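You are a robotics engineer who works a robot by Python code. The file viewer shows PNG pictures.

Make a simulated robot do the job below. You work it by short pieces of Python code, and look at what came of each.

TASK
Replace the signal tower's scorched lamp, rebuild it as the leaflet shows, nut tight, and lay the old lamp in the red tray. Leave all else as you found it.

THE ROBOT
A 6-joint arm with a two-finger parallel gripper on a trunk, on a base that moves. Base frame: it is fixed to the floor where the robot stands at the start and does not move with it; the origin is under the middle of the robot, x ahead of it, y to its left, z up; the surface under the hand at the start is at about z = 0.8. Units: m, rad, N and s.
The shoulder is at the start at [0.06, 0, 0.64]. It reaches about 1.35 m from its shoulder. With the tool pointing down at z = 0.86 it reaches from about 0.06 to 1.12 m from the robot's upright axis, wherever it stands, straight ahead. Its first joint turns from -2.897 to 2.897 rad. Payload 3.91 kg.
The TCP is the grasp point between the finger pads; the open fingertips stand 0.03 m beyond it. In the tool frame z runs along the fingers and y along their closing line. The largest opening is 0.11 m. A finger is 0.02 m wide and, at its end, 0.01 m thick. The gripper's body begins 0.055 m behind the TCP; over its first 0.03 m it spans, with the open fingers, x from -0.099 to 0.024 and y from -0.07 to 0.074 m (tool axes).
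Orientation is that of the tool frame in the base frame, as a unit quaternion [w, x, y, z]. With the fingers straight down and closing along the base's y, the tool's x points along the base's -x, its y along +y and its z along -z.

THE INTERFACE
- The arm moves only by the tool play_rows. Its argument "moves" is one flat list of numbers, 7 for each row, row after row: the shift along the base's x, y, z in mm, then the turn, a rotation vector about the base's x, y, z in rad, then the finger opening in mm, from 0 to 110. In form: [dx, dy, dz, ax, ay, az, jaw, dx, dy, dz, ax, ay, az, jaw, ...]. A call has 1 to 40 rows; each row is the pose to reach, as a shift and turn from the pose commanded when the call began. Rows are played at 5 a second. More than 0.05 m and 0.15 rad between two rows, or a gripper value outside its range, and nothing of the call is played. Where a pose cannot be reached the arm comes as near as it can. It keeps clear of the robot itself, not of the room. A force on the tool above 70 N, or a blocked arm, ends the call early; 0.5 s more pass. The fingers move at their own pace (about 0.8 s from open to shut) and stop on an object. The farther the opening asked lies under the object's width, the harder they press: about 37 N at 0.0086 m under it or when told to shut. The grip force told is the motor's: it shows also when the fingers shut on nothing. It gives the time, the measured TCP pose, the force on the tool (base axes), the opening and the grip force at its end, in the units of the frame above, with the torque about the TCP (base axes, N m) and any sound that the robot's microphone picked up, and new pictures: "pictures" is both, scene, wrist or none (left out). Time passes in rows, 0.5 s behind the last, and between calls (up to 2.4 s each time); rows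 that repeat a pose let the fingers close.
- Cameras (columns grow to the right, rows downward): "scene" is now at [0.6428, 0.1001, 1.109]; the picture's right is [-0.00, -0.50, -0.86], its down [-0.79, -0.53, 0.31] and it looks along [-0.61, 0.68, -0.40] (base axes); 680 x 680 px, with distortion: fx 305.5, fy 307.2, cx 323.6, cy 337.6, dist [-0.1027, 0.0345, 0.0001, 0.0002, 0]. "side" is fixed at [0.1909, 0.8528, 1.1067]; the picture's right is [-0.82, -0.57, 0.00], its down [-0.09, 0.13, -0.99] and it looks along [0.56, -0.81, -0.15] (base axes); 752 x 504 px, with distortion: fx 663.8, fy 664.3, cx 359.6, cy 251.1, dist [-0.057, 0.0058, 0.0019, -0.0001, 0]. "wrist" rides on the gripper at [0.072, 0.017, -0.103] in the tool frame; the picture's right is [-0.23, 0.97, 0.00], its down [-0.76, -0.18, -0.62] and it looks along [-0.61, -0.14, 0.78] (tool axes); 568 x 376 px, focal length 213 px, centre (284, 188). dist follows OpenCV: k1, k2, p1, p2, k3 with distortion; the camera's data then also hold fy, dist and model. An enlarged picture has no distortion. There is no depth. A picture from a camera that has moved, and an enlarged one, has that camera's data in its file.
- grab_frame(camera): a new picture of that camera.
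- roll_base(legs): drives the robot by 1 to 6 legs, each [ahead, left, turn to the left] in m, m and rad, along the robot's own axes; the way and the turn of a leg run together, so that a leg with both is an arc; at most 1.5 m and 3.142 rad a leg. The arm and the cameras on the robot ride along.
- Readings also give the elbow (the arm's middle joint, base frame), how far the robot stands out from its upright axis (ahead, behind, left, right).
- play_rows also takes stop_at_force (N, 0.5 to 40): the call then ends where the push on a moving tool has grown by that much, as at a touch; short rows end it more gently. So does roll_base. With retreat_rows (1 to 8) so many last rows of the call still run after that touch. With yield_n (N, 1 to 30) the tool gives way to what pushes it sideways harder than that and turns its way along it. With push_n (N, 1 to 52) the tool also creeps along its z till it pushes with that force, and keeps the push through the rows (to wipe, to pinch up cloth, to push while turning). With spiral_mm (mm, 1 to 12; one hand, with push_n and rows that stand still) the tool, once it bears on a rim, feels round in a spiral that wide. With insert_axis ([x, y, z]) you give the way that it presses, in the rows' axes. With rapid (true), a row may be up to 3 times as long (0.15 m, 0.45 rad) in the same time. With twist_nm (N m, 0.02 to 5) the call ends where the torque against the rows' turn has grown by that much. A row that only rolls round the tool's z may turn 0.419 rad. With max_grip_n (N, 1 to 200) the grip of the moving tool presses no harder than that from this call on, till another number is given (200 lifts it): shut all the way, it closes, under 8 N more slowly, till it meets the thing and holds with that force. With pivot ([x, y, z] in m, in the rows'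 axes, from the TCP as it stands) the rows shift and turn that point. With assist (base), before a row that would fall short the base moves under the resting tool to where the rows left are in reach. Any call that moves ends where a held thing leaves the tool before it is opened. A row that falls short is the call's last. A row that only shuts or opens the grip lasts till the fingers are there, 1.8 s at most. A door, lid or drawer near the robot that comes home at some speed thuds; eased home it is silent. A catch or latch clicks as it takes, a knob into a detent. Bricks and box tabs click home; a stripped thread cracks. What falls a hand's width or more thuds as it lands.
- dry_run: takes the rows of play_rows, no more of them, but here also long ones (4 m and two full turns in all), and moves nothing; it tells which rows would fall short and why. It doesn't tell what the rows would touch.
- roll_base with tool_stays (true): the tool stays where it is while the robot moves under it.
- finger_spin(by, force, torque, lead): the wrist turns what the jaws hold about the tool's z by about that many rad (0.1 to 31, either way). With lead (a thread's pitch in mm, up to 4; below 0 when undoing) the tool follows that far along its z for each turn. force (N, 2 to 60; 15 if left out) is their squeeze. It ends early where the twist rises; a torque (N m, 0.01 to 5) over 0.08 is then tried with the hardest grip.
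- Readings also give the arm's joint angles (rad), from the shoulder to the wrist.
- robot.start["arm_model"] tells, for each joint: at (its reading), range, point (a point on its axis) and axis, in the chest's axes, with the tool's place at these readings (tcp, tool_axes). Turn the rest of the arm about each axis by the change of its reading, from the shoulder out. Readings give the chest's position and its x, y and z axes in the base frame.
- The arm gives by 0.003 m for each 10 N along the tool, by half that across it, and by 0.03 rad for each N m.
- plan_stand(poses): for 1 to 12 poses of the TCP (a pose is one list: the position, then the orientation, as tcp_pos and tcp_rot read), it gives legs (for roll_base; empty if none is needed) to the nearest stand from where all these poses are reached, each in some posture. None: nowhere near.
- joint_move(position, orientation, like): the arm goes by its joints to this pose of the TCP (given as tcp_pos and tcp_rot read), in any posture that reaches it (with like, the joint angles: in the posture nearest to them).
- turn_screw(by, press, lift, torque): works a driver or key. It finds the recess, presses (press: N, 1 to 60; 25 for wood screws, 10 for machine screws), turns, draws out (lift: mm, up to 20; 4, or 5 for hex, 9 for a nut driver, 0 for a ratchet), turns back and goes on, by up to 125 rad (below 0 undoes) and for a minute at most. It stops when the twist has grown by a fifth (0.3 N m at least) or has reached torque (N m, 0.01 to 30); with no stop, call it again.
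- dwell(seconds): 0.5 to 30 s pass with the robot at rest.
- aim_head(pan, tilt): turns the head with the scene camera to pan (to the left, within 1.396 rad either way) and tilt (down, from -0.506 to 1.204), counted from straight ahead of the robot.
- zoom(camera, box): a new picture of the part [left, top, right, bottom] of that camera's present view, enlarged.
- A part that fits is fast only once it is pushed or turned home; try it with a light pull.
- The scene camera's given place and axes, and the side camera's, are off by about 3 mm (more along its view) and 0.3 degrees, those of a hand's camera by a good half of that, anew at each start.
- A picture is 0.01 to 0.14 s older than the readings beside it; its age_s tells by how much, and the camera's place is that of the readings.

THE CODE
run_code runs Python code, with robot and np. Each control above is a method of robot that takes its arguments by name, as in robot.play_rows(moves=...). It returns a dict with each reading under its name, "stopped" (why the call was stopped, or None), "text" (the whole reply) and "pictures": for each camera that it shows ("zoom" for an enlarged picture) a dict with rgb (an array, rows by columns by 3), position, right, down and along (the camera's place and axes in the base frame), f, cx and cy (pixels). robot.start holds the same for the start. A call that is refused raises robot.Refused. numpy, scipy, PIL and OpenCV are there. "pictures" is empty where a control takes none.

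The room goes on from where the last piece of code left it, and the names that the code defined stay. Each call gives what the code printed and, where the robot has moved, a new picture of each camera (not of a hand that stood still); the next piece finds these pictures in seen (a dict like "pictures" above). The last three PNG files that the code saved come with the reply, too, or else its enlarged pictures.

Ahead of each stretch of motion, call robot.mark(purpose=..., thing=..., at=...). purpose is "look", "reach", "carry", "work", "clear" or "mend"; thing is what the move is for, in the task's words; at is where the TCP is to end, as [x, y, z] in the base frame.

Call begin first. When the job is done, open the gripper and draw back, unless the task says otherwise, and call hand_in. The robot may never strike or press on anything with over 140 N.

Request:
begin()

```text
The code runs in /workdir/runs/start0.
time: 0.0
tcp_pos: [0.5923, 0.0255, 1.0223]
tcp_rot: [0.0, 0.0, 1.0, 0.0]
contact_force: [0.4, -0.6, -0.5]
ft_torque: [0.01, 0.01, 0.02]
gripper_width: 0.1103
grip_force: 0.1
joint angles: [-0.047, -0.108, 0.0, 1.773, 0.0, 1.477, 0.047]
elbow: [0.0413, -0.0012, 1.2345]
robot x, y, heading: [-0.0036, -0.0027, 0.001]
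stands out: [0.698, 0.305, 0.305, 0.305]
chest position: [0.0615, 0.0015, 0.6392]
chest axes: [[1.0, 0.0, -0.0025], [0.0, 1.0, -0.0001], [0.0025, 0.0001, 1.0]]
head pan, tilt: [1.044, 0.66]
at 0 s; pictures: scene, wrist, side
```

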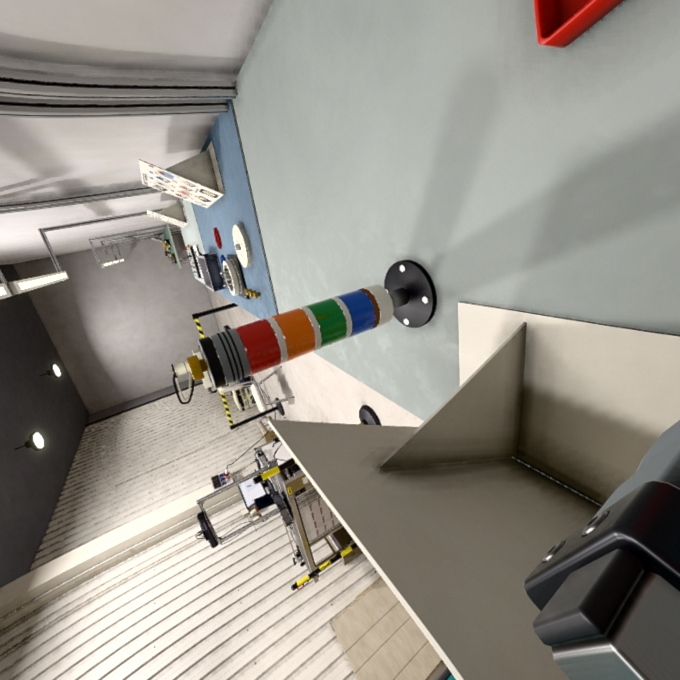

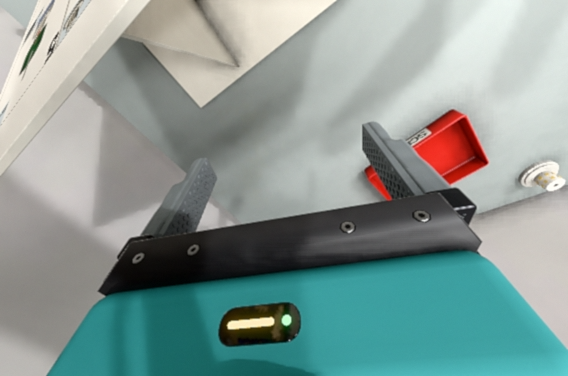

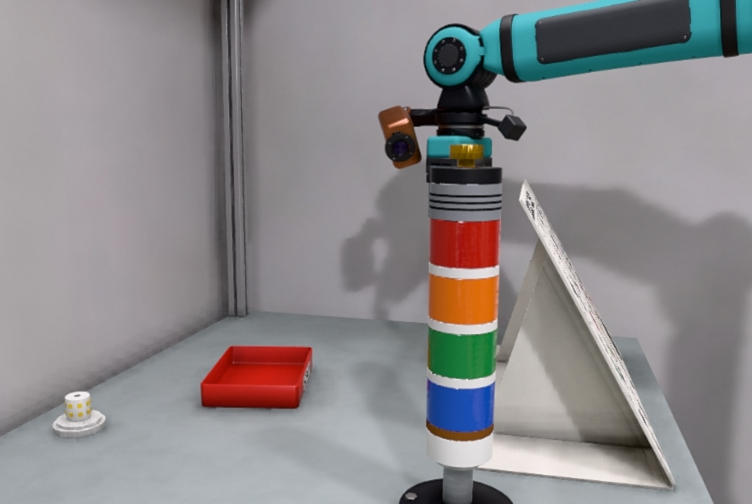

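```python
import json
print(robot.start.keys())
for k,v in robot.start.items():
    if k!='pictures': print(k, v)
for c,p in robot.start['pictures'].items():
    print(c,{k:(v if k!='rgb' else v.shape) for k,v in p.items()})
r=robot.zoom(camera='side',box=[380,120,560,300])
r=robot.zoom(camera='side',box=[380,320,560,500])
r=robot.zoom(camera='side',box=[20,360,140,480])
```

```text
dict_keys(['stopped', 'text', 'time', 'tcp_pos', 'tcp_rot', 'contact_force', 'ft_torque', 'gripper_width', 'grip_force', 'joint angles', 'elbow', 'robot x, y, heading', 'stands out', 'chest position', 'chest axes', 'head pan, tilt', 'pictures', 'arm_model'])
stopped None
text time: 0.0
tcp_pos: [0.5923, 0.0255, 1.0223]
tcp_rot: [0.0, 0.0, 1.0, 0.0]
contact_force: [0.4, -0.6, -0.5]
ft_torque: [0.01, 0.01, 0.02]
gripper_width: 0.1103
grip_force: 0.1
joint angles: [-0.047, -0.108, 0.0, 1.773, 0.0, 1.477, 0.047]
elbow: [0.0413, -0.0012, 1.2345]
robot x, y, heading: [-0.0036, -0.0027, 0.001]
stands out: [0.698, 0.305, 0.305, 0.305]
chest position: [0.0615, 0.0015, 0.6392]
chest axes: [[1.0, 0.0, -0.0025], [0.0, 1.0, -0.0001], [0.0025, 0.0001, 1.0]]
head pan, tilt: [1.044, 0.66]
time 0.0
tcp_pos [0.5923, 0.0255, 1.0223]
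tcp_rot [0.0, 0.0, 1.0, 0.0]
contact_force [0.4, -0.6, -0.5]
ft_torque [0.01, 0.01, 0.02]
gripper_width 0.1103
grip_force 0.1
joint angles [-0.047, -0.108, 0.0, 1.773, 0.0, 1.477, 0.047]
elbow [0.0413, -0.0012, 1.2345]
robot x, y, heading [-0.0036, -0.0027, 0.001]
stands out [0.698, 0.305, 0.305, 0.305]
chest position [0.0615, 0.0015, 0.6392]
chest axes [[1.0, 0.0, -0.0025], [0.0, 1.0, -0.0001], [0.0025, 0.0001, 1.0]]
head pan, tilt [1.044, 0.66]
arm_model {'at': [-0.04765, -0.10873, 0.0, 1.77256, -0.00017, 1.47568, 0.0473], 'range': [[-2.86234, 2.86234], [-1.46608, 2.05949], [0.0, 0.0], [0.03491, 2.56563], [-2.86234, 2.86234], [-2.00713, 2.00713], [-3.00197, 3.00197]], 'point': [[-0.0012, 0.0, -0.1493], [-0.0016, -0.0001, 0.0007], [-0.0213, -0.001, 0.1774], [-0.0214, -0.001, 0.5949], [0.1569, 0.0075, 0.6252], [0.5271, 0.0252, 0.5915], [0.5274, 0.0252, 0.5215]], 'axis': [[0.0025, 0.0001, -1.0], [-0.0476, 0.9989, 0.0], [0.0, 0.0, 0.0], [-0.0476, 0.9989, 0.0], [0.9948, 0.0474, -0.0904], [-0.0476, 0.9989, -0.0003], [0.0045, -0.0001, -1.0]], 'slides': [False, False, False, False, False, False, False], 'tcp': [0.528, 0.0251, 0.3865], 'tool_axes': [[-1.0, -0.0003, -0.0045], [-0.0003, 1.0, -0.0001], [0.0045, -0.0001, -1.0]]}
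scene {'position': array([0.6428, 0.1001, 1.109 ]), 'right': array([-2.000e-04, -5.036e-01, -8.640e-01]), 'down': array([-0.7902, -0.5294,  0.3088]), 'along': array([-0.6128,  0.6828, -0.3978]), 'f': 305.5, 'cx': 323.6, 'cy': 337.6, 'fy': 307.2, 'dist': array([-1.027e-01,  3.450e-02,  1.000e-04,  2.000e-04,  0.000e+00]), 'model': 'radial', 'age_s': 0.027, 'rgb': (680, 680, 3)}
wrist {'position': array([0.5201, 0.0434, 1.1267]), 'right': array([ 2.268e-01,  9.739e-01, -7.000e-04]), 'down': array([ 0.7629, -0.1772,  0.6218]), 'along': array([ 0.6054, -0.1415, -0.7832]), 'f': 212.8, 'cx': 284.0, 'cy': 188.0, 'age_s': 0.037, 'rgb': (376, 568, 3)}
side {'position': array([0.1909, 0.8528, 1.1067]), 'right': array([-0.8221, -0.5693,  0.    ]), 'down': array([-0.087 ,  0.1256, -0.9883]), 'along': array([ 0.5626, -0.8125, -0.1528]), 'f': 663.8, 'cx': 359.6, 'cy': 251.1, 'fy': 664.3, 'dist': array([-0.057 ,  0.0058,  0.0019, -0.0001,  0.    ]), 'model': 'radial', 'age_s': 0.038, 'rgb': (504, 752, 3)}
at 0 s; pictures: 002_zoom.png, 003_zoom.png, 004_zoom.png
```

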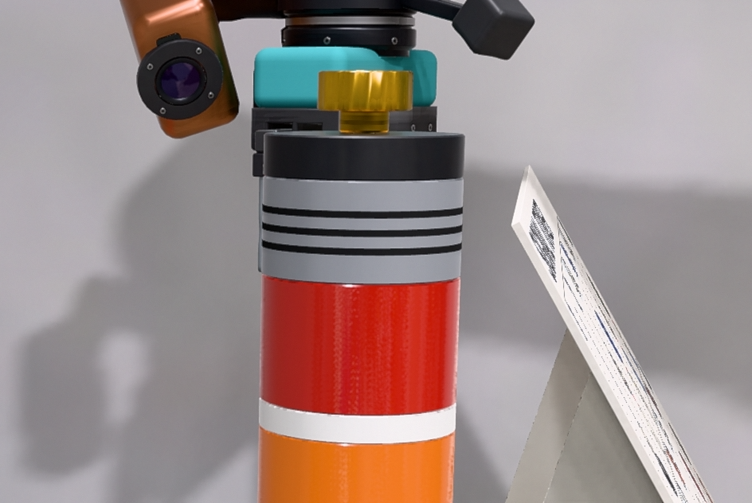

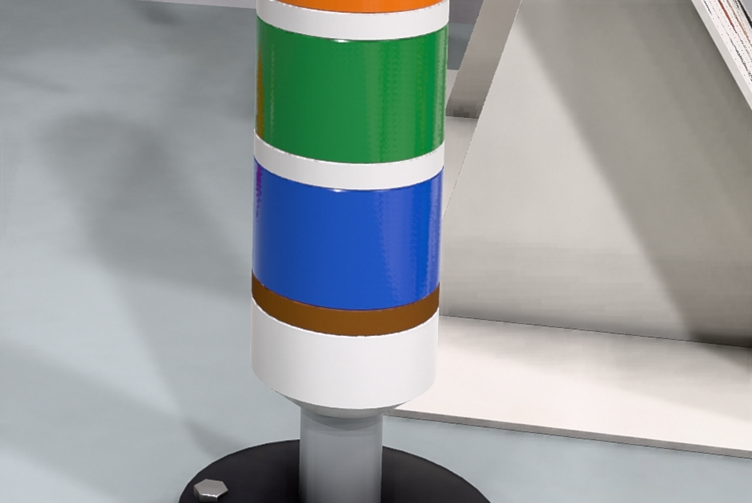

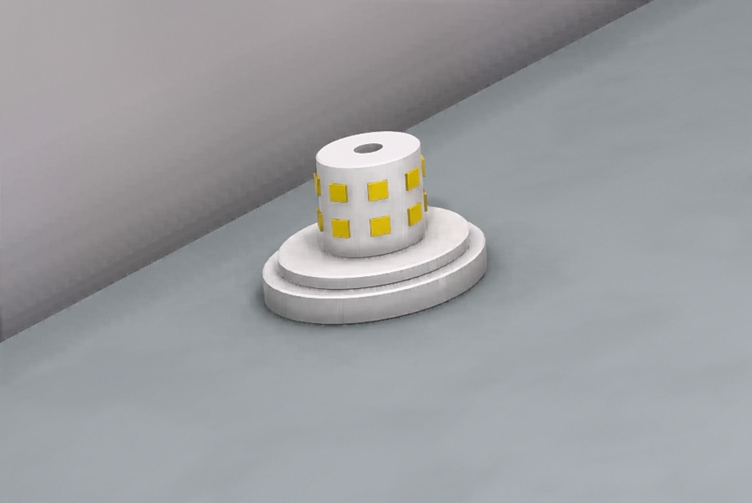

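```python
import numpy as np, cv2
from PIL import Image
from scipy.spatial.transform import Rotation as Rot
def save(p,name,scale=1):
    a=p['rgb'] if isinstance(p,dict) else p
    im=Image.fromarray(a)
    if scale!=1: im=im.resize((int(im.width*scale),int(im.height*scale)),Image.LANCZOS)
    im.save(name)
def ray(p,u,v):
    f=p['f']; fy=p.get('fy',f)
    if p.get('dist') is not None:
        K=np.array([[f,0,p['cx']],[0,fy,p['cy']],[0,0,1]])
        xy=cv2.undistortPointsIter(np.array([[[u,v]]],float),K,np.array(p['dist'],float),None,None,(3,100,1e-9))[0,0]
    else: xy=[(u-p['cx'])/f,(v-p['cy'])/fy]
    d=np.array(p['right'])*xy[0]+np.array(p['down'])*xy[1]+np.array(p['along'])
    return np.array(p['position']),d/np.linalg.norm(d)
def onz(p,u,v,z):
    o,d=ray(p,u,v); return o+d*(z-o[2])/d[2]
def proj(p,X):
    X=np.atleast_2d(X)-np.array(p['position'])
    c=np.stack([X@np.array(p['right']),X@np.array(p['down']),X@np.array(p['along'])],1)
    f=p['f']; fy=p.get('fy',f)
    K=np.array([[f,0,p['cx']],[0,fy,p['cy']],[0,0,1]])
    D=np.array(p['dist'],float) if p.get('dist') is not None else np.zeros(5)
    return cv2.projectPoints(c.astype(float),np.zeros(3),np.zeros(3),K,D)[0][:,0]
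def tri(*rs):
    A=np.zeros((3,3));b=np.zeros(3)
    for o,d in rs:
        M=np.eye(3)-np.outer(d,d);A+=M;b+=M@o
    X=np.linalg.solve(A,b)
    return X,[np.linalg.norm(np.cross(X-o,d)) for o,d in rs]
S0=robot.start['pictures']
Z={}
Z['leaf']=robot.zoom(camera='side',box=[490,170,700,500])['pictures']['zoom']
Z['w']=robot.zoom(camera='wrist',box=[0,0,200,190])['pictures']['zoom']
Z['s']=robot.zoom(camera='scene',box=[160,200,450,490])['pictures']['zoom']
for k,p in Z.items(): print(k,{a:(b if a!='rgb' else b.shape) for a,b in p.items()})
```

```text
leaf {'position': array([0.1909, 0.8528, 1.1067]), 'right': array([-0.8221, -0.5693,  0.    ]), 'down': array([-0.087 ,  0.1256, -0.9883]), 'along': array([ 0.5626, -0.8125, -0.1528]), 'f': 993.4, 'cx': 141.6, 'cy': 123.8, 'age_s': 0.038, 'rgb': (503, 752, 3)}
w {'position': array([0.5201, 0.0434, 1.1267]), 'right': array([ 2.268e-01,  9.739e-01, -7.000e-04]), 'down': array([ 0.7629, -0.1772,  0.6218]), 'along': array([ 0.6054, -0.1415, -0.7832]), 'f': 421.1, 'cx': 562.0, 'cy': 372.0, 'age_s': 0.037, 'rgb': (376, 568, 3)}
s {'position': array([0.6428, 0.1001, 1.109 ]), 'right': array([-2.000e-04, -5.036e-01, -8.640e-01]), 'down': array([-0.7902, -0.5294,  0.3088]), 'along': array([-0.6128,  0.6828, -0.3978]), 'f': 684.2, 'cx': 385.3, 'cy': 322.1, 'age_s': 0.027, 'rgb': (680, 680, 3)}
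at 0 s; pictures: 005_zoom.png, 006_zoom.png, 007_zoom.png
```

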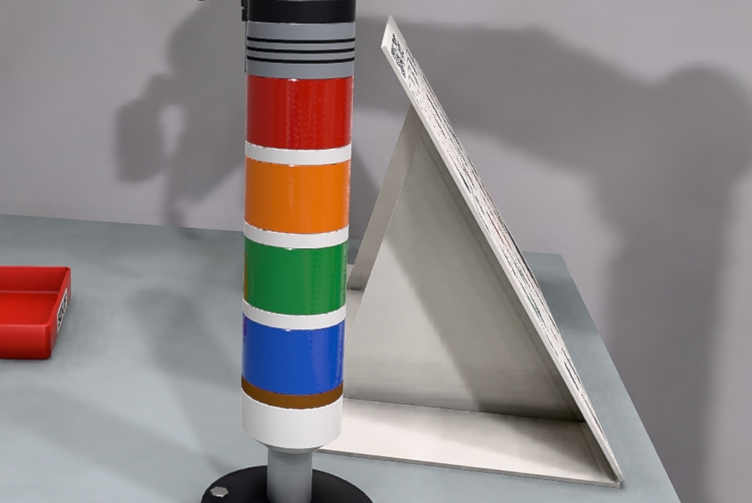

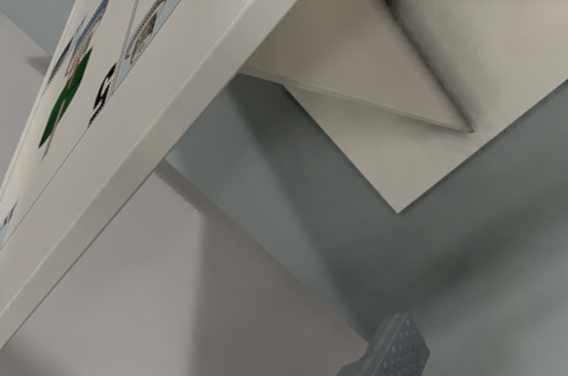

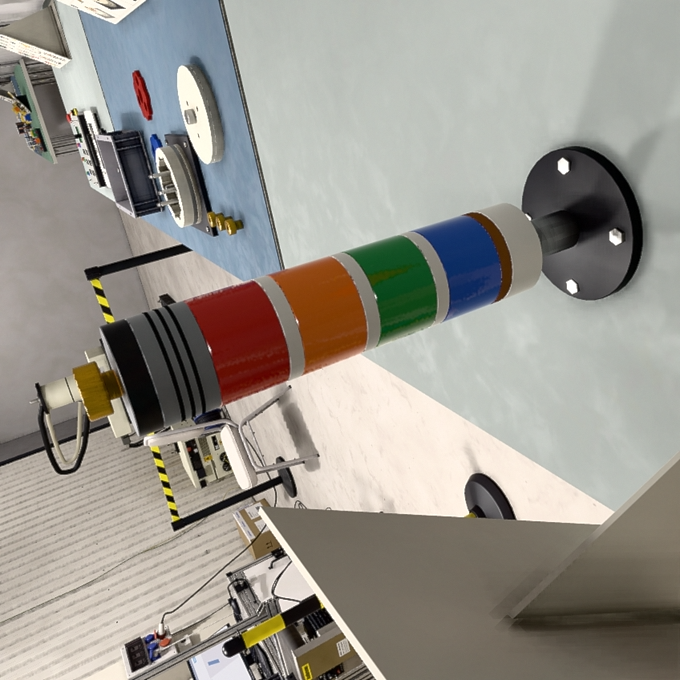

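```python
def zm(cam,box): return robot.zoom(camera=cam,box=box)['pictures']['zoom']
Z['sn']=zm('side',[405,130,530,214])
Z['cn']=zm('scene',[160,315,275,430])
Z['cb']=zm('scene',[350,240,465,355])
for k in ['sn','cn','cb']: print(k,{a:(b if a!='rgb' else b.shape) for a,b in Z[k].items() if a in('f','cx','cy','rgb')})
sd,sc,wr=S0['side'],S0['scene'],S0['wrist']
print('leaf top corner near',tri(ray(sd,524,181),ray(sc,269,419)))
print('base corner',tri(ray(sc,458,302),ray(sd,499,347)), onz(sc,458,302,0.803))
for uv in [(675,488),(470,470)]: print(uv,onz(sd,*uv,0.8))
print('wrist corner',onz(wr,200,106,0.803))
print('spare',tri(ray(sd,78,395),ray(wr,557,184)))
for uv in [(202,406),(298,407)]: print('tray',uv,onz(sd,*uv,0.8))
for uv in [(0,437),(228,317),(637,338),(718,500)]: print('table',uv,onz(sd,*uv,0.8))
for uv in [(237,98),(275,312),(425,420)]: print('table sc',uv,onz(sc,*uv,0.8))
```

```text
sn {'f': 3939.1, 'cx': -267.8, 'cy': 723.3, 'rgb': (503, 752, 3)}
cn {'f': 1716.3, 'cx': 953.7, 'cy': 137.0, 'rgb': (680, 680, 3)}
cb {'f': 1739.9, 'cx': -150.6, 'cy': 574.7, 'rgb': (680, 680, 3)}
leaf top corner near (array([0.41342033, 0.27325637, 1.07154827]), [np.float64(0.00683137156224418), np.float64(0.006831371562244105)])
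base corner (array([0.4775319 , 0.22864734, 0.89325441]), [np.float64(0.028274206361419463), np.float64(0.028274206361419495)]) [0.44952237 0.29334212 0.803     ]
(675, 488) [0.27062366 0.22737526 0.8       ]
(470, 470) [0.44383027 0.29973687 0.8       ]
wrist corner [ 0.59034628 -0.10147835  0.803     ]
spare (array([0.8478817 , 0.45548891, 0.83388447]), [np.float64(0.0022761726351622326), np.float64(0.002276172635162143)])
tray (202, 406) [0.7802666  0.33626471 0.8       ]
tray (298, 407) [0.6833987  0.27164727 0.8       ]
table (0, 437) [0.89165711 0.52647198 0.8       ]
table (228, 317) [1.06746925 0.01342222 0.8       ]
table (637, 338) [ 0.41181758 -0.2700402   0.8       ]
table (718, 500) [0.2341212  0.22953944 0.8       ]
table sc (237, 98) [0.67619606 1.10060063 0.8       ]
table sc (275, 312) [0.05152652 0.97340328 0.8       ]
table sc (425, 420) [0.21986854 0.28792388 0.8       ]
at 0 s; pictures: 008_zoom.png, 009_zoom.png, 010_zoom.png
```

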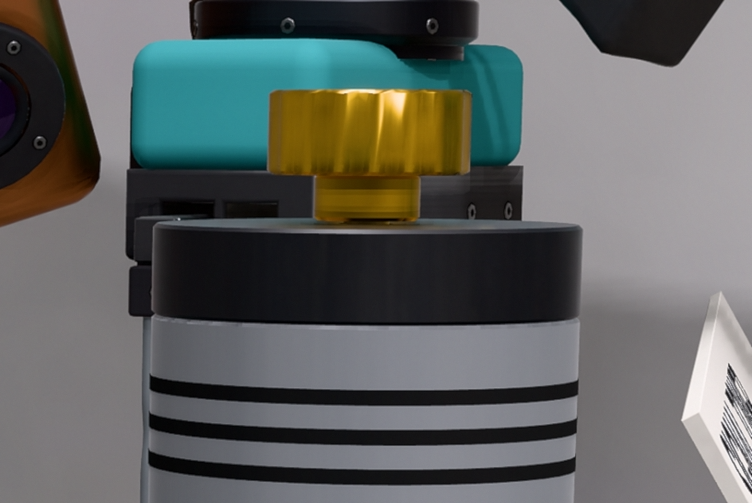

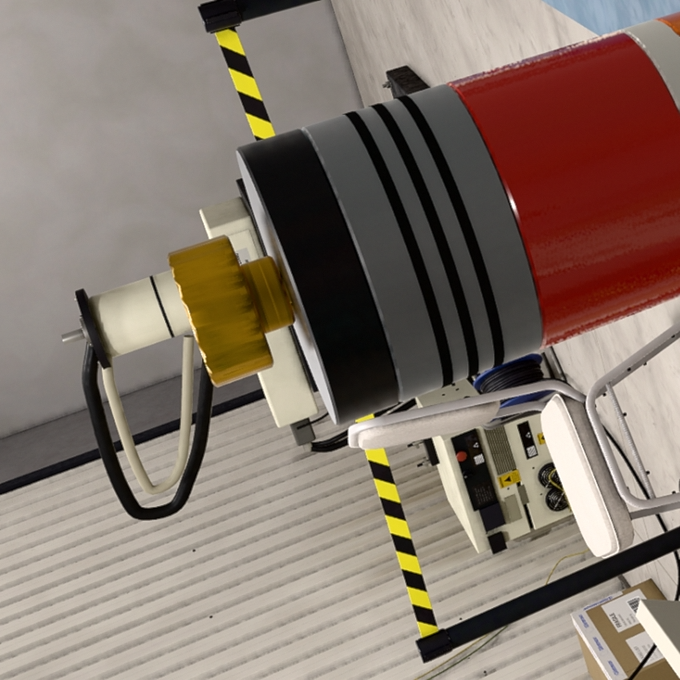

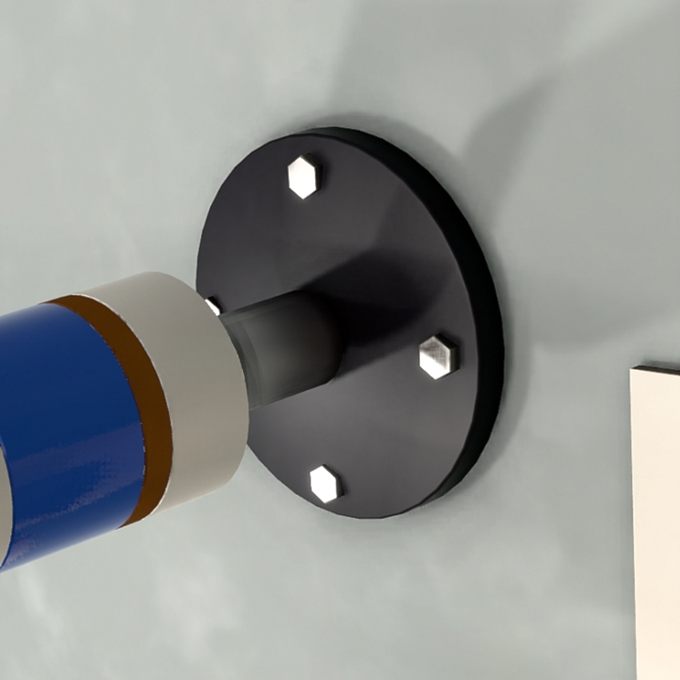

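```python
print('nut top',tri(ray(Z['sn'],371,91),ray(Z['cn'],192,320)))
print('cap top',tri(ray(Z['sn'],368,226),ray(Z['cn'],286,287)))
X,_=tri(ray(Z['sn'],368,226),ray(Z['cn'],286,287))
def width(p,a,b,X):
    o,d1=ray(p,*a);o,d2=ray(p,*b); return 2*np.linalg.norm(X-o)*np.sin(np.arccos(d1@d2)/2)
print('cap dia',width(Z['sn'],(154,226),(582,226),X),width(Z['cn'],(237,150),(335,424),X))
print('nut dia',width(Z['sn'],(270,130),(471,130),X),'neck',width(Z['sn'],(315,200),(420,200),X))
def hz(p,u,v,c,r):
    o,d=ray(p,u,v); oc=o[:2]-np.array(c[:2]); a=d[:2]@d[:2]; b=2*oc@d[:2]; cc=oc@oc-r*r
    t=(-b-np.sqrt(b*b-4*a*cc))/(2*a); return o+t*d
for n,v,r in [('nut top',90,.013),('nut bot',176,.013),('cap top',233,.028),('cap bot',323,.028)]: print(n,hz(Z['sn'],368,v,X,r)[2])
L=Z['leaf']
for n,uv in [('buzz bot',(299,78)),('red bot',(298,149)),('lamp',(298,164)),('or bot',(296,234)),('lamp',(296,249)),('gr bot',(295,315)),('lamp',(294,330)),('bl bot',(293,395)),('brown bot',(293,409)),('base bot',(291,449))]: print(n,hz(L,*uv,X,.028)[2])
b=[(303,177),(437,357),(324,483)]
for z in (0.80,0.81,0.815): print(z,(onz(Z['cb'],*b[0],z)+onz(Z['cb'],*b[2],z))/2)
Z['sb']=zm('side',[395,420,520,504])
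Z['tray']=zm('side',[190,330,330,424])
Z['wt']=zm('wrist',[350,90,568,234])
```

```text
nut top (array([0.42443909, 0.36599102, 1.11229389]), [np.float64(0.002530425166207111), np.float64(0.0025304251662069907)])
cap top (array([0.41978399, 0.37347827, 1.09486779]), [np.float64(0.002841280792237984), np.float64(0.002841280792238284)])
cap dia 0.05576563288212144 0.05538114848524519
nut dia 0.026128344814420845 neck 0.013687253363669728
nut top 1.109777955121349
nut bot 1.0988508968463278
cap top 1.0920082790847911
cap bot 1.0807833860075111
buzz bot 1.0531606782945995
red bot 1.0169221035590366
lamp 1.009167971031059
or bot 0.9724589093379199
lamp 0.9644974317771229
gr bot 0.9289905155547884
lamp 0.9207909180545562
bl bot 0.8849100534898456
brown bot 0.8770917835495745
base bot 0.8544715823883821
0.8 [0.41070126 0.3862254  0.8       ]
0.81 [0.41821255 0.37696568 0.81      ]
0.815 [0.42196819 0.37233582 0.815     ]
at 0 s; pictures: 011_zoom.png, 012_zoom.png, 013_zoom.png
```

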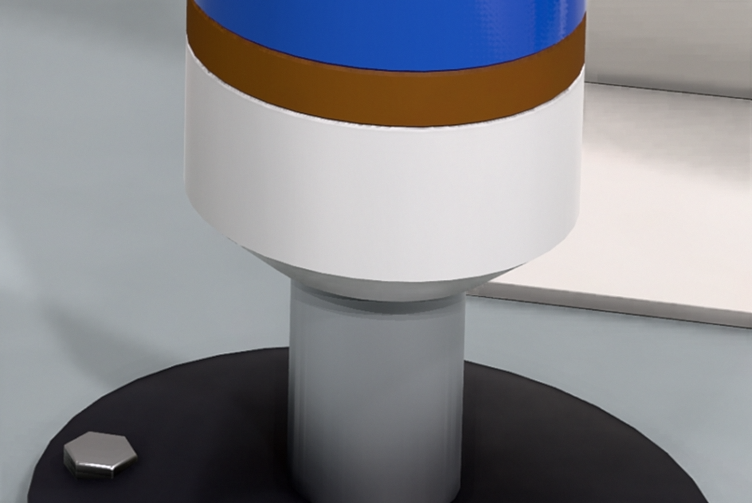

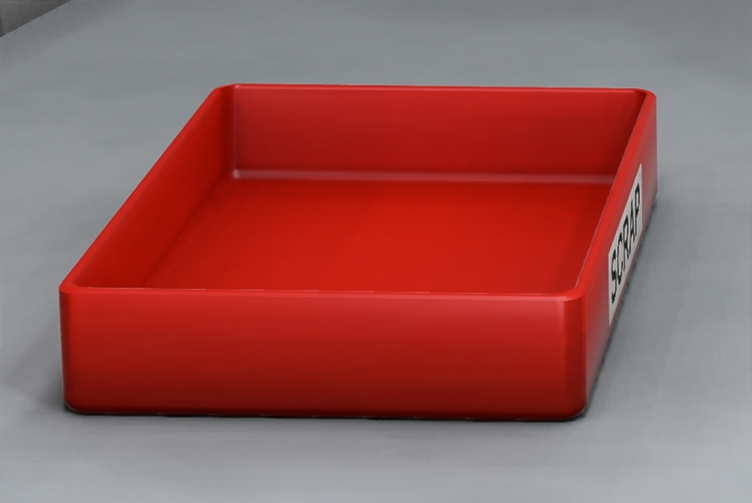

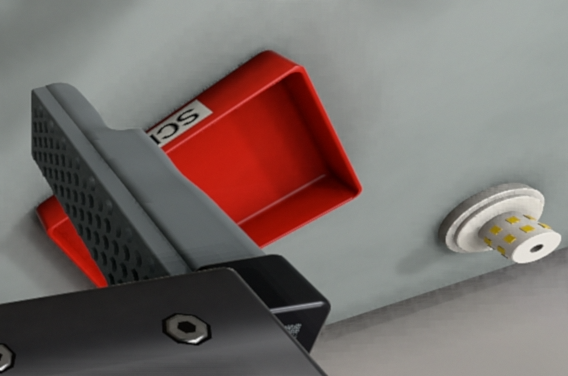

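```python
from scipy.interpolate import PchipInterpolator, CubicSpline
from scipy.spatial.transform import Slerp
def q2R(q): return Rot.from_quat([q[1],q[2],q[3],q[0]])
def R2q(R): q=R.as_quat(); return [q[3],q[0],q[1],q[2]]
ST={'p':np.array(robot.start['tcp_pos']),'R':q2R(robot.start['tcp_rot']),'j':110.0,'last':robot.start}
def report(r):
    print('t',r['time'],'stopped',r['stopped'],'tcp',r['tcp_pos'],'rot',r['tcp_rot'],'F',r['contact_force'],'T',r['ft_torque'],'w',r['gripper_width'],'gf',r['grip_force'],'q',r['joint angles'])
    known=('time:','tcp_pos','tcp_rot','contact_force','ft_torque','gripper_width','grip_force','joint angles','elbow','robot x','stands out','chest','head pan')
    for l in r['text'].split('\n'):
        if not l.startswith(known): print('  >',l)
def sync(r):
    ST['p']=np.array(r['tcp_pos']);ST['R']=q2R(r['tcp_rot']);ST['last']=r
def mkrows(poses):
    out=[]
    for p,R,j in poses:
        out+=list((np.array(p)-ST['p'])*1000)+list((R*ST['R'].inv()).as_rotvec())+[float(j)]
    return [float(x) for x in out]
def path(wps,step=0.035,astep=0.11,ease=True):
    # wps: (pos,R or None,jaw or None); smooth, non-overshooting path from the commanded pose
    P=[ST['p']];Rs=[ST['R']];J=[ST['j']]
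    for p,R,j in wps:
        P.append(np.array(p,float));Rs.append(R if R is not None else Rs[-1]);J.append(j if j is not None else J[-1])
    P=np.array(P)
    seg=[max(np.linalg.norm(P[i+1]-P[i])/step,(Rs[i+1]*Rs[i].inv()).magnitude()/astep,1e-3) for i in range(len(P)-1)]
    s=np.r_[0,np.cumsum(seg)]
    f=PchipInterpolator(s,P); sl=Slerp(s,Rot.concatenate(Rs))
    ss=np.linspace(0,s[-1],600); pp=f(ss); rr=sl(ss)
    d=np.maximum(np.linalg.norm(np.diff(pp,axis=0),axis=1)/step,(rr[1:]*rr[:-1].inv()).magnitude()/astep)+1e-9
    c=np.r_[0,np.cumsum(d)]
    n=max(1,int(np.ceil(c[-1]+(2 if ease and c[-1]>1.5 else 0))))
    w=np.ones(n)
    if ease and n>=4: w[0]=w[-1]=0.35;w[1]=w[-2]=0.7
    u=np.cumsum(w)/w.sum()*c[-1]
    sk=np.clip(np.interp(u,c,ss),0,s[-1])
    return [(f(x),sl(x),float(np.interp(x,s,J))) for x in sk]
def play(poses,quiet=False,**kw):
    while len(poses)>40:
        r=play(poses[:40],quiet=True,**kw); poses=poses[40:]
        if r['stopped']: report(r); return r
    r=robot.play_rows(moves=mkrows(poses),**kw)
    if r['stopped'] or 'push_n' in kw or 'yield_n' in kw: sync(r)
    else: ST['p']=np.array(poses[-1][0]);ST['R']=poses[-1][1];ST['last']=r
    ST['j']=poses[-1][2]
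    if not quiet: report(r)
    return r
def dry(poses):
    k=max(1,int(np.ceil(len(poses)/40))); ps=poses[::-1][::k][::-1]
    r=robot.dry_run(moves=mkrows(ps)); print(r['text']); return r
R0=ST['R']
ps=path([([0.585,0.03,1.12],None,None),([0.50,0.08,1.19],None,None),([0.37,0.16,1.20],None,None)])
dry(ps)
robot.mark(purpose='look',thing='leaflet',at=[0.37,0.16,1.20])
r=play(ps)
Z['l1']=zm('wrist',[60,0,420,238])
```

```text
every row is in reach
t 3.8 stopped None tcp [0.3719, 0.1601, 1.2014] rot [-0.001, 0.0, 1.0, 0.0] F [0.4, 0.3, 0.0] T [0.0, -0.02, 0.01] w 0.1103 gf 0.0 q [-0.476, -0.36, 0.0, 1.649, 0.0, 1.852, 0.475]
  > joints allow a turn about the tool's z of: [2.094, -3.142]
at 4 s; pictures: scene, wrist, side, 016_zoom.png
```

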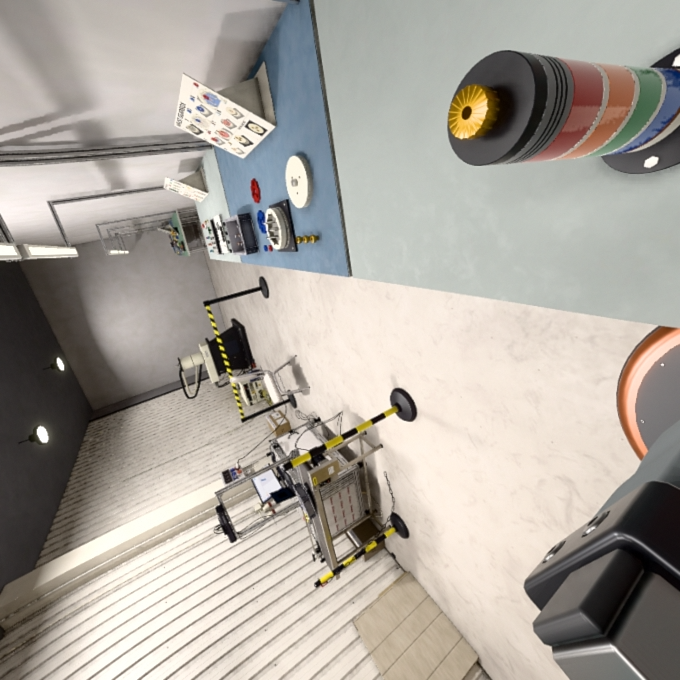

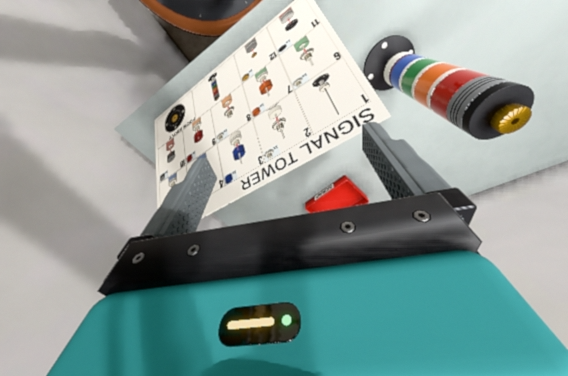

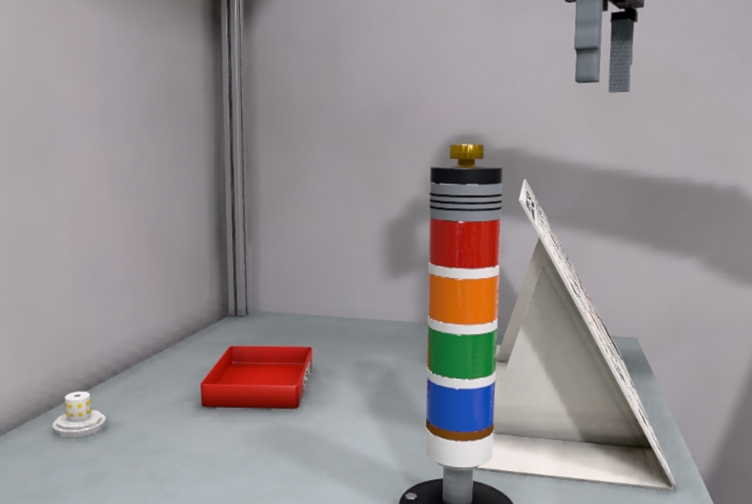

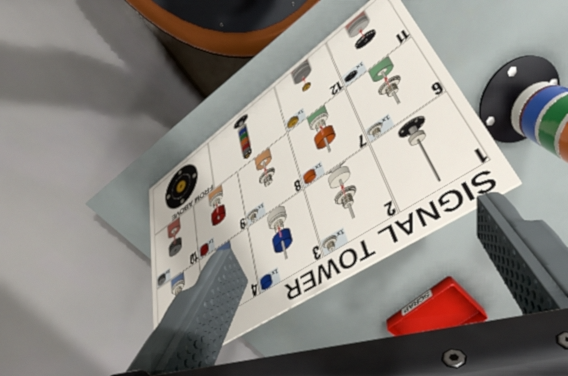

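```python
S1=dict(seen)
w1=S1['wrist']
c_tl,e=tri(ray(Z['l1'],520,184),ray(sd,527,180));print(c_tl,e)
c_bl=onz(Z['l1'],390,-12,0.803);print(c_bl)
c_br=onz(Z['l1'],149,189,0.803);print(c_br)
c_bl=onz(sd,674,484,0.803);print(c_bl)
ex=c_br-c_bl; ey=c_bl-c_tl
print(np.linalg.norm(ex),np.linalg.norm(ey),ex@ey)
tiles=[]
for x0 in range(145,400,85):
    for y0 in range(0,220,55):
        tiles.append(zm('wrist',[x0,y0,x0+95,y0+63]))
W,H=2100,1500
uu,vv=np.meshgrid(np.linspace(-0.03,1.03,W),np.linspace(-0.03,1.03,H))
P=c_tl+uu[...,None]*ex+vv[...,None]*ey
def pproj(p,P):
    X=P-np.array(p['position']); z=X@np.array(p['along'])
    return p['f']*(X@np.array(p['right']))/z+p['cx'],p['f']*(X@np.array(p['down']))/z+p['cy']
out=np.zeros((H,W,3),np.uint8)
for t in tiles:
    mu,mv=pproj(t,P); m=(mu>2)&(mu<565)&(mv>2)&(mv<373)
    im=cv2.remap(t['rgb'],mu.astype(np.float32),mv.astype(np.float32),cv2.INTER_CUBIC); out[m]=im[m]
save(out,'leaf_all.png',0.6); save(out[:,:1100],'leaf_L.png'); save(out[:,1000:],'leaf_R.png')
```

```text
[0.40661387 0.27061048 1.0775738 ] [np.float64(0.002684334300501936), np.float64(0.0026843343005019276)]
[0.27180351 0.22482299 0.803     ]
[ 0.41197468 -0.16865357  0.803     ]
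[0.27196464 0.22604507 0.803     ]
0.41879568074827483 0.30904249080155566 -0.0012623361290991298
at 4 s; pictures: leaf_all.png, leaf_L.png, leaf_R.png
```

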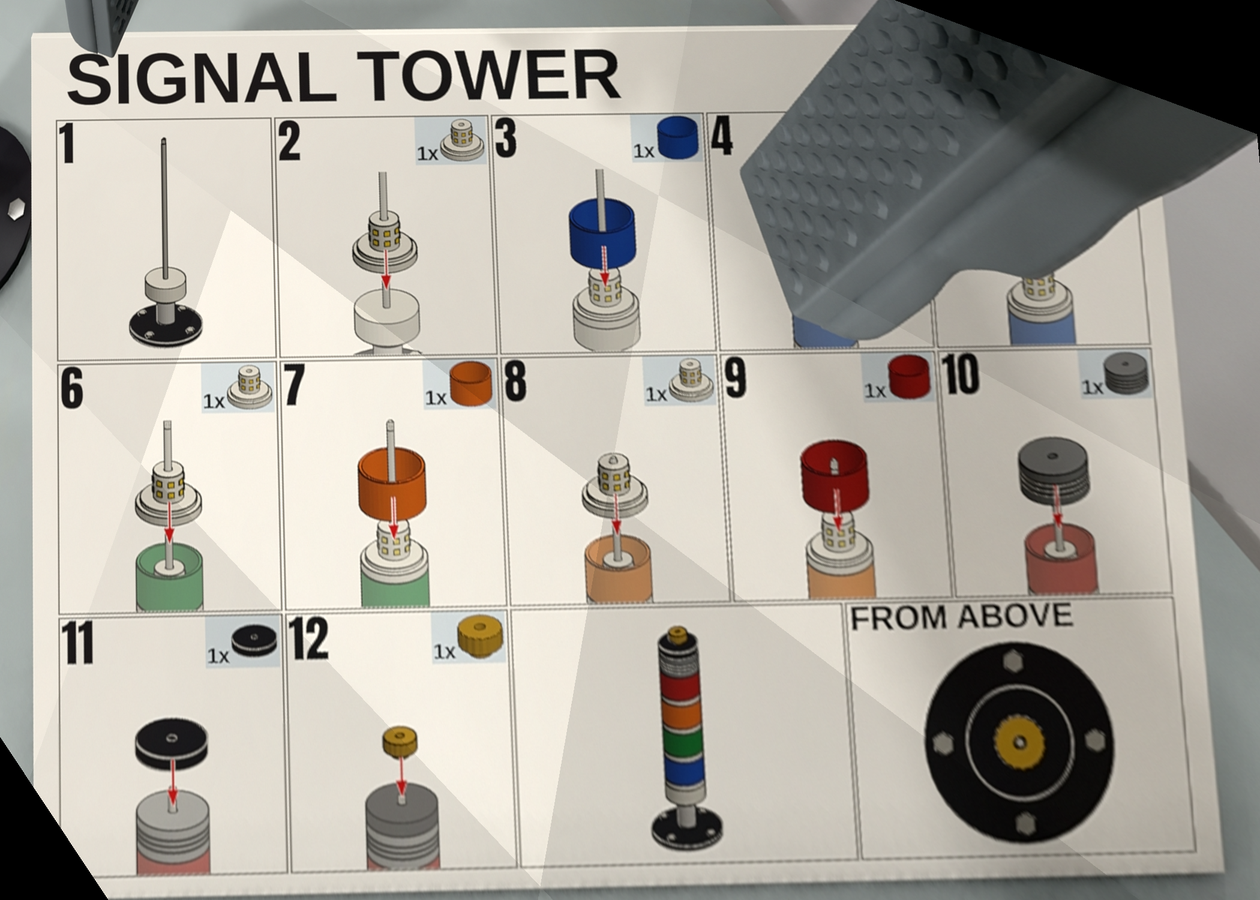

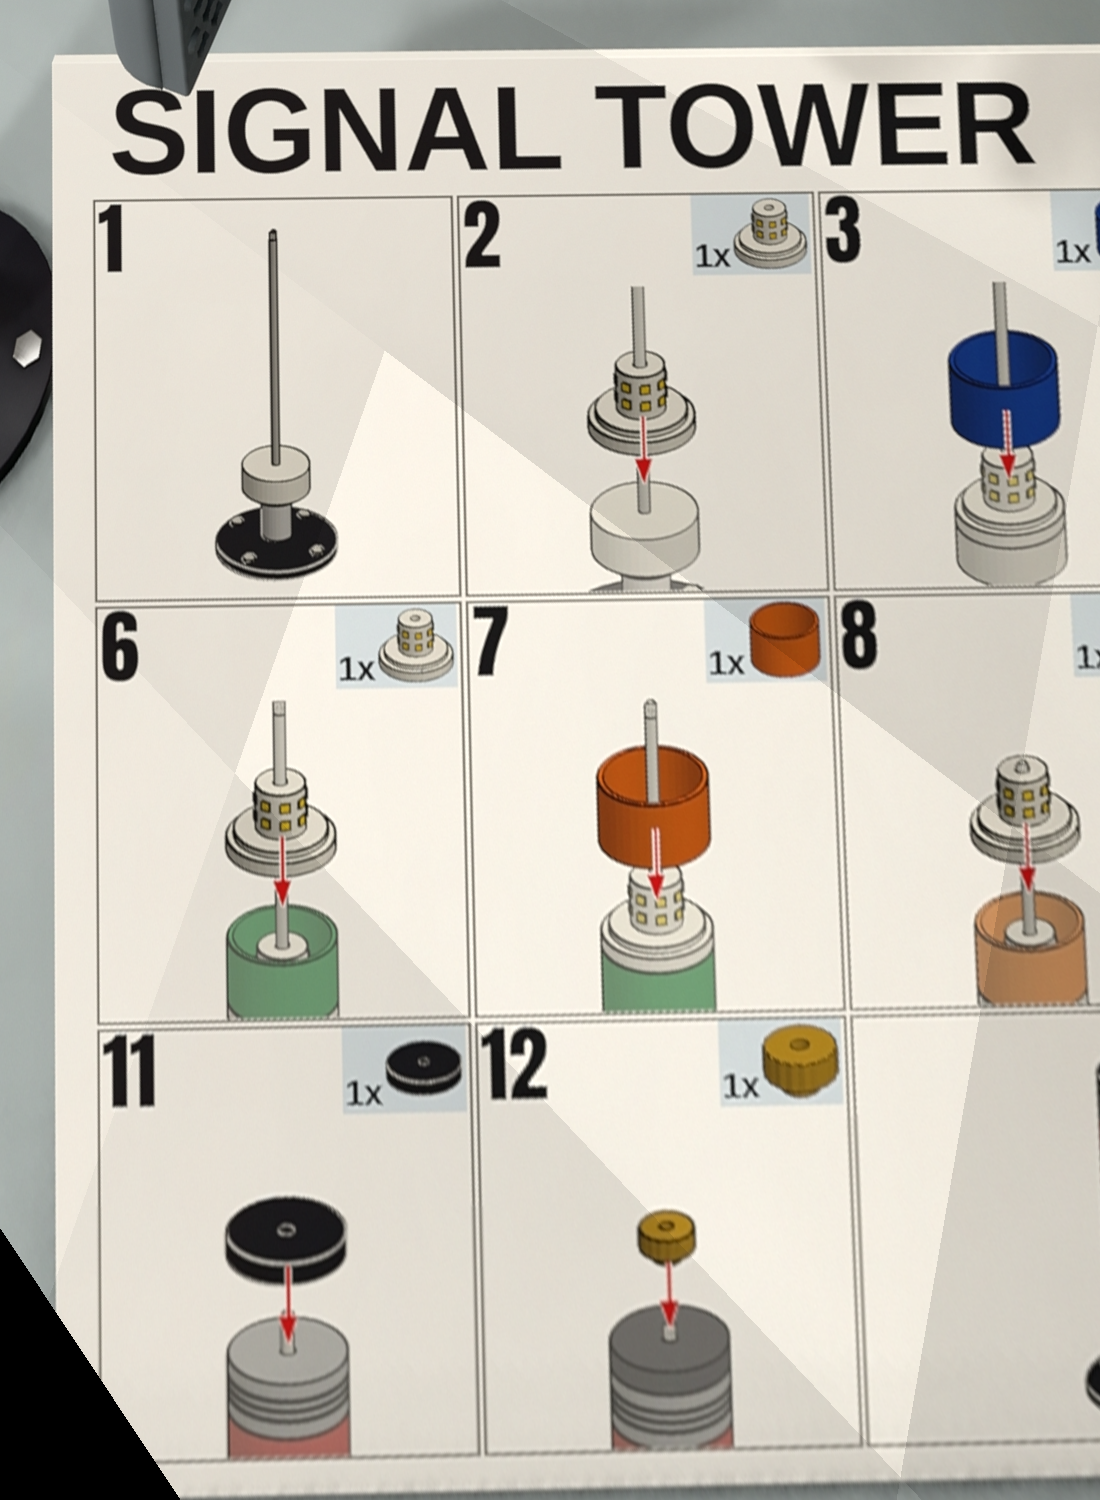

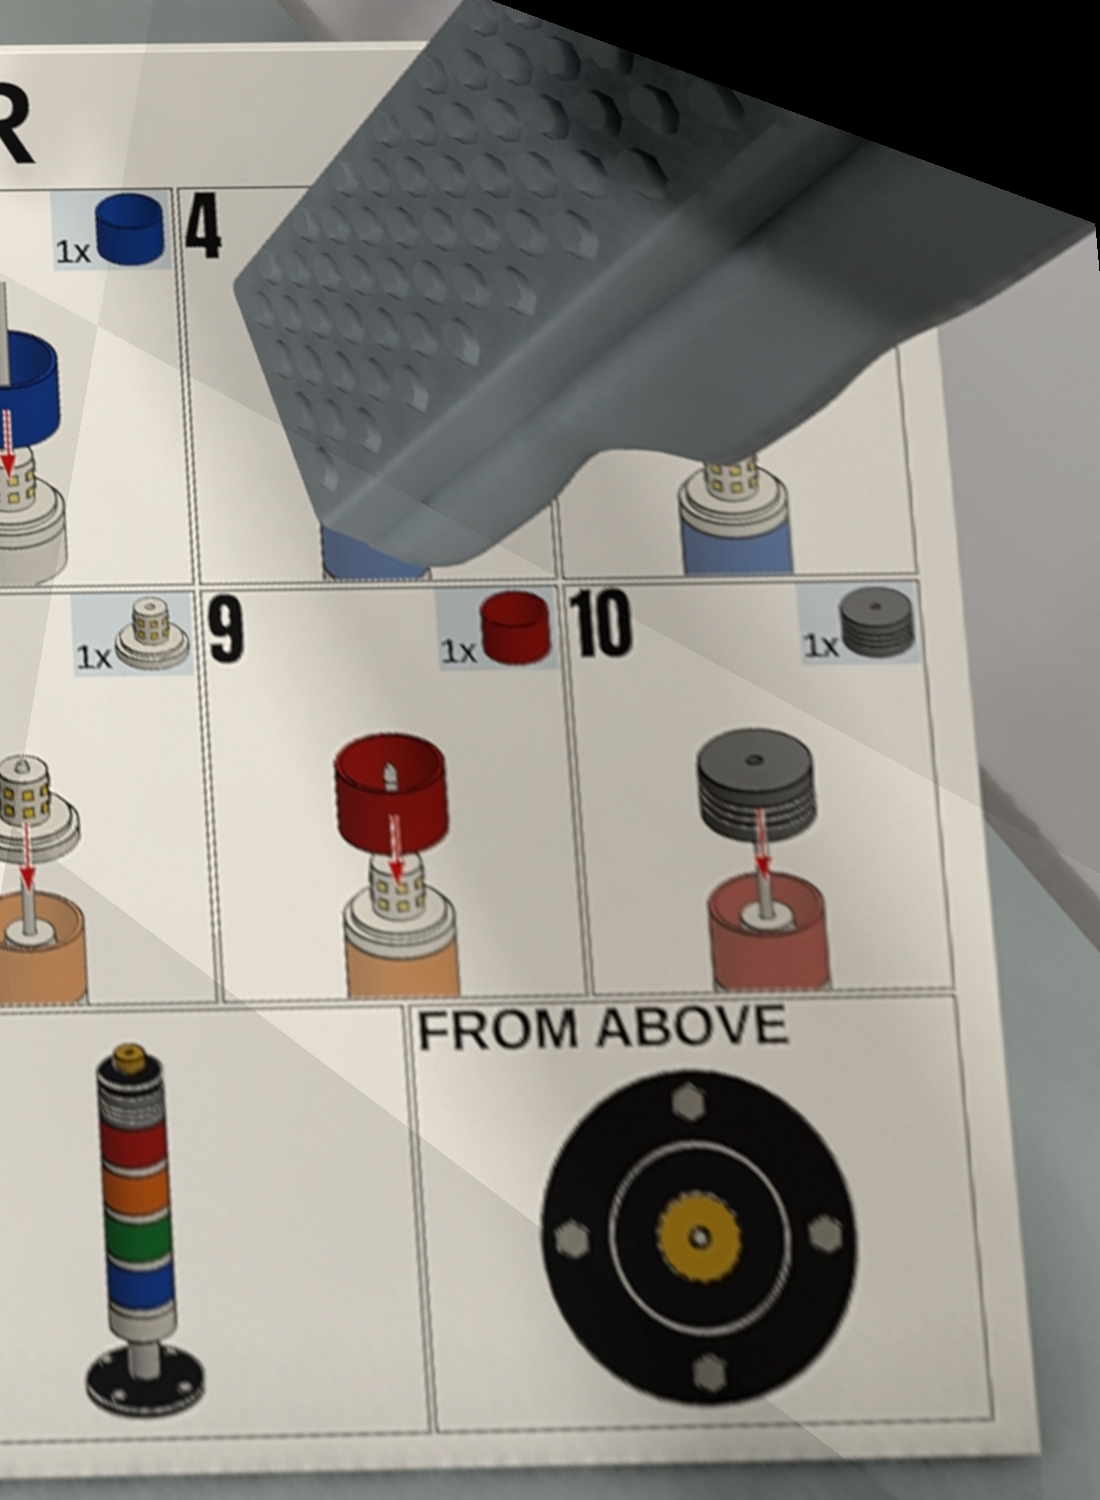

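```python
Z['n_w']=zm('wrist',[462,85,557,148])
Z['n_c']=zm('scene',[430,45,545,160])
Z['b_w']=zm('wrist',[350,30,445,93])
for k in ['n_w','n_c','b_w']: print(k,{a:(b if a!='rgb' else b.shape) for a,b in Z[k].items()})
print(ST['last']['text'])
```

```text
n_w {'position': array([0.2976, 0.1771, 1.3048]), 'right': array([2.268e-01, 9.740e-01, 4.000e-04]), 'down': array([ 0.7622, -0.1778,  0.6224]), 'along': array([ 0.6063, -0.1408, -0.7826]), 'f': 1269.9, 'cx': -1061.8, 'cy': 614.7, 'age_s': 0.033, 'rgb': (376, 568, 3)}
n_c {'position': array([0.4204, 0.2343, 1.2874]), 'right': array([-0.0011, -0.5037, -0.8639]), 'down': array([-0.7899, -0.5293,  0.3096]), 'along': array([-0.6132,  0.6828, -0.3973]), 'f': 1591.3, 'cx': -572.7, 'cy': 1640.9, 'age_s': 0.057, 'rgb': (680, 680, 3)}
b_w {'position': array([0.2976, 0.1771, 1.3048]), 'right': array([2.268e-01, 9.740e-01, 4.000e-04]), 'down': array([ 0.7622, -0.1778,  0.6224]), 'along': array([ 0.6063, -0.1408, -0.7826]), 'f': 1269.9, 'cx': -393.4, 'cy': 943.0, 'age_s': 0.033, 'rgb': (376, 568, 3)}
time: 3.8
tcp_pos: [0.3719, 0.1601, 1.2014]
tcp_rot: [-0.001, 0.0, 1.0, 0.0]
contact_force: [0.4, 0.3, 0.0]
ft_torque: [0.0, -0.02, 0.01]
gripper_width: 0.1103
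grip_force: 0.0
joint angles: [-0.476, -0.36, 0.0, 1.649, 0.0, 1.852, 0.475]
elbow: [-0.0866, -0.0766, 1.2108]
joints allow a turn about the tool's z of: [2.094, -3.142]
robot x, y, heading: [-0.0036, -0.0027, 0.001]
stands out: [0.476, 0.305, 0.305, 0.305]
chest position: [0.0608, -0.0006, 0.6395]
chest axes: [[1.0, 0.0, -0.0011], [0.0, 1.0, -0.0001], [0.0011, 0.0001, 1.0]]
head pan, tilt: [1.044, 0.66]
at 4 s; pictures: 030_zoom.png, 031_zoom.png, 032_zoom.png
```

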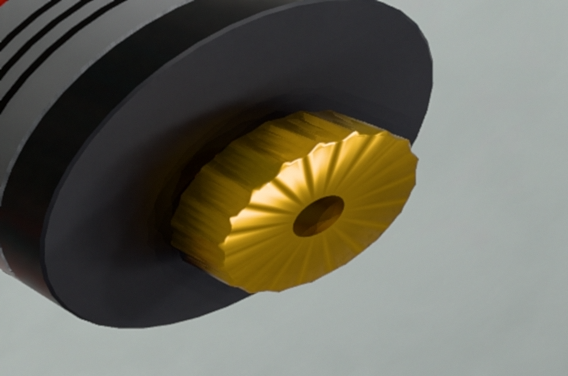

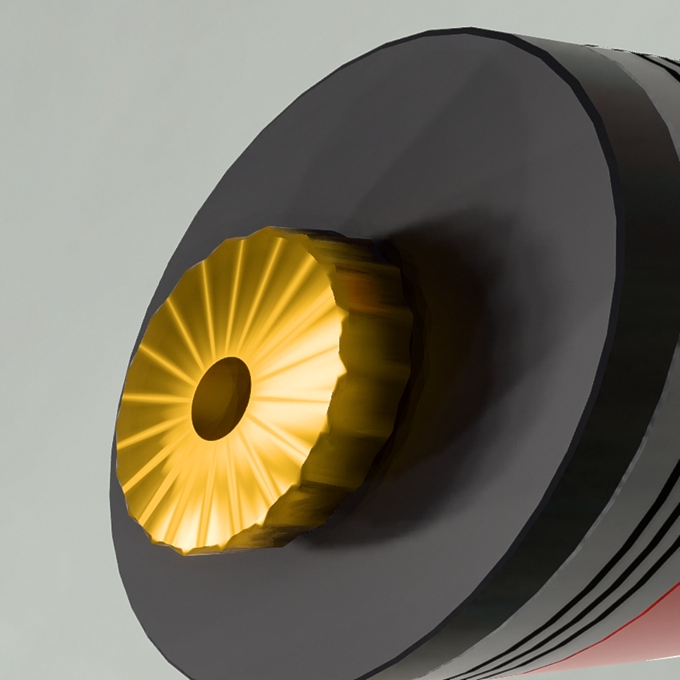

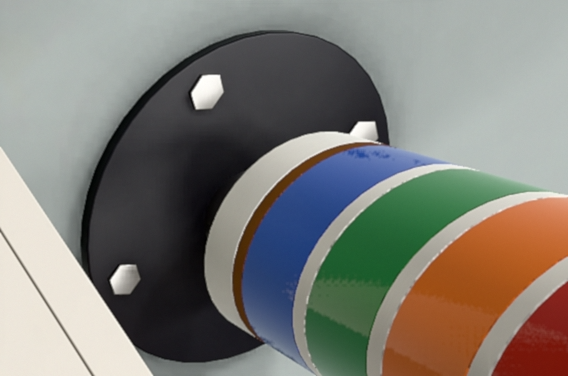

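```python
rw=ray(Z['n_w'],319,216);rc=ray(Z['n_c'],221,398);rs=ray(Z['sn'],370.5,89);rc0=ray(Z['cn'],190,320)
print('all',tri(rw,rc,rs,rc0))
print('w+s',tri(rw,rs));print('c+s',tri(rc,rs));print('w+c',tri(rw,rc));print('c+c0',tri(rc,rc0))
for z in (1.108,1.11,1.112): print(z,onz(Z['n_w'],319,216,z),onz(Z['n_c'],221,398,z))
for z in (0.808,.81,.812): print(z,(onz(Z['b_w'],125,278,z)+onz(Z['b_w'],364,134,z))/2)
print(tri(ray(Z['b_w'],207,91),ray(Z['cb'],324,483)),tri(ray(Z['b_w'],125,278),ray(Z['cb'],437,357)))
```

```text
all (array([0.42057705, 0.37157376, 1.11211623]), [np.float64(0.0020972127544048825), np.float64(0.0009650615495771922), np.float64(0.0023038923486249025), np.float64(0.003136639807609684)])
w+s (array([0.42078971, 0.37224097, 1.10956973]), [np.float64(0.0005997696023083408), np.float64(0.00059976960230848)])
c+s (array([0.42067395, 0.37412521, 1.11008204]), [np.float64(0.000302731770708605), np.float64(0.00030273177070851707)])
w+c (array([0.4212072 , 0.37457304, 1.10808733]), [np.float64(0.0010782080150384178), np.float64(0.001078208015038456)])
c+c0 (array([0.4210311 , 0.3704718 , 1.11515374]), [np.float64(0.00016359519844256394), np.float64(0.00016359519844244338)])
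1.108 [0.42112754 0.37319675 1.108     ] [0.42093824 0.37597171 1.108     ]
1.11 [0.41987218 0.37120389 1.11      ] [0.42093224 0.37439232 1.11      ]
1.112 [0.41861682 0.36921104 1.112     ] [0.42092624 0.37281292 1.112     ]
0.808 [0.41872054 0.3721254  0.808     ]
0.81 [0.41823293 0.37134027 0.81      ]
0.812 [0.41774533 0.37055515 0.812     ]
(array([0.38164332, 0.35947391, 0.81213913]), [np.float64(0.0022144036190715737), np.float64(0.002214403619071444)]) (array([0.43214952, 0.33485956, 0.81095139]), [np.float64(0.0019459303379765057), np.float64(0.0019459303379765725)])
at 4 s; pictures: none, as the robot has not moved
```

```python
C=np.array([0.4203,0.3725])
ps=path([([0.412,0.33,1.19],None,55),([C[0],C[1],1.16],None,44),([C[0],C[1],1.127],None,44)])
dry(ps)
robot.mark(purpose='reach',thing='nut',at=[C[0],C[1],1.127])
r=play(ps)
Z['a']=zm('side',[405,100,530,184])
Z['b']=zm('wrist',[220,100,360,193])
```

```text
every row is in reach
t 7.0 stopped None tcp [0.4201, 0.372, 1.1294] rot [-0.002, 0.0, 1.0, 0.002] F [-0.9, 0.7, 1.0] T [0.01, 0.02, -0.02] w 0.0442 gf 0.1 q [-0.803, -0.119, 0.0, 1.588, 0.003, 1.67, 0.801]
  > joints allow a turn about the tool's z of: [2.094, -3.665]
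at 7 s; pictures: scene, wrist, side, 035_zoom.png, 036_zoom.png
```

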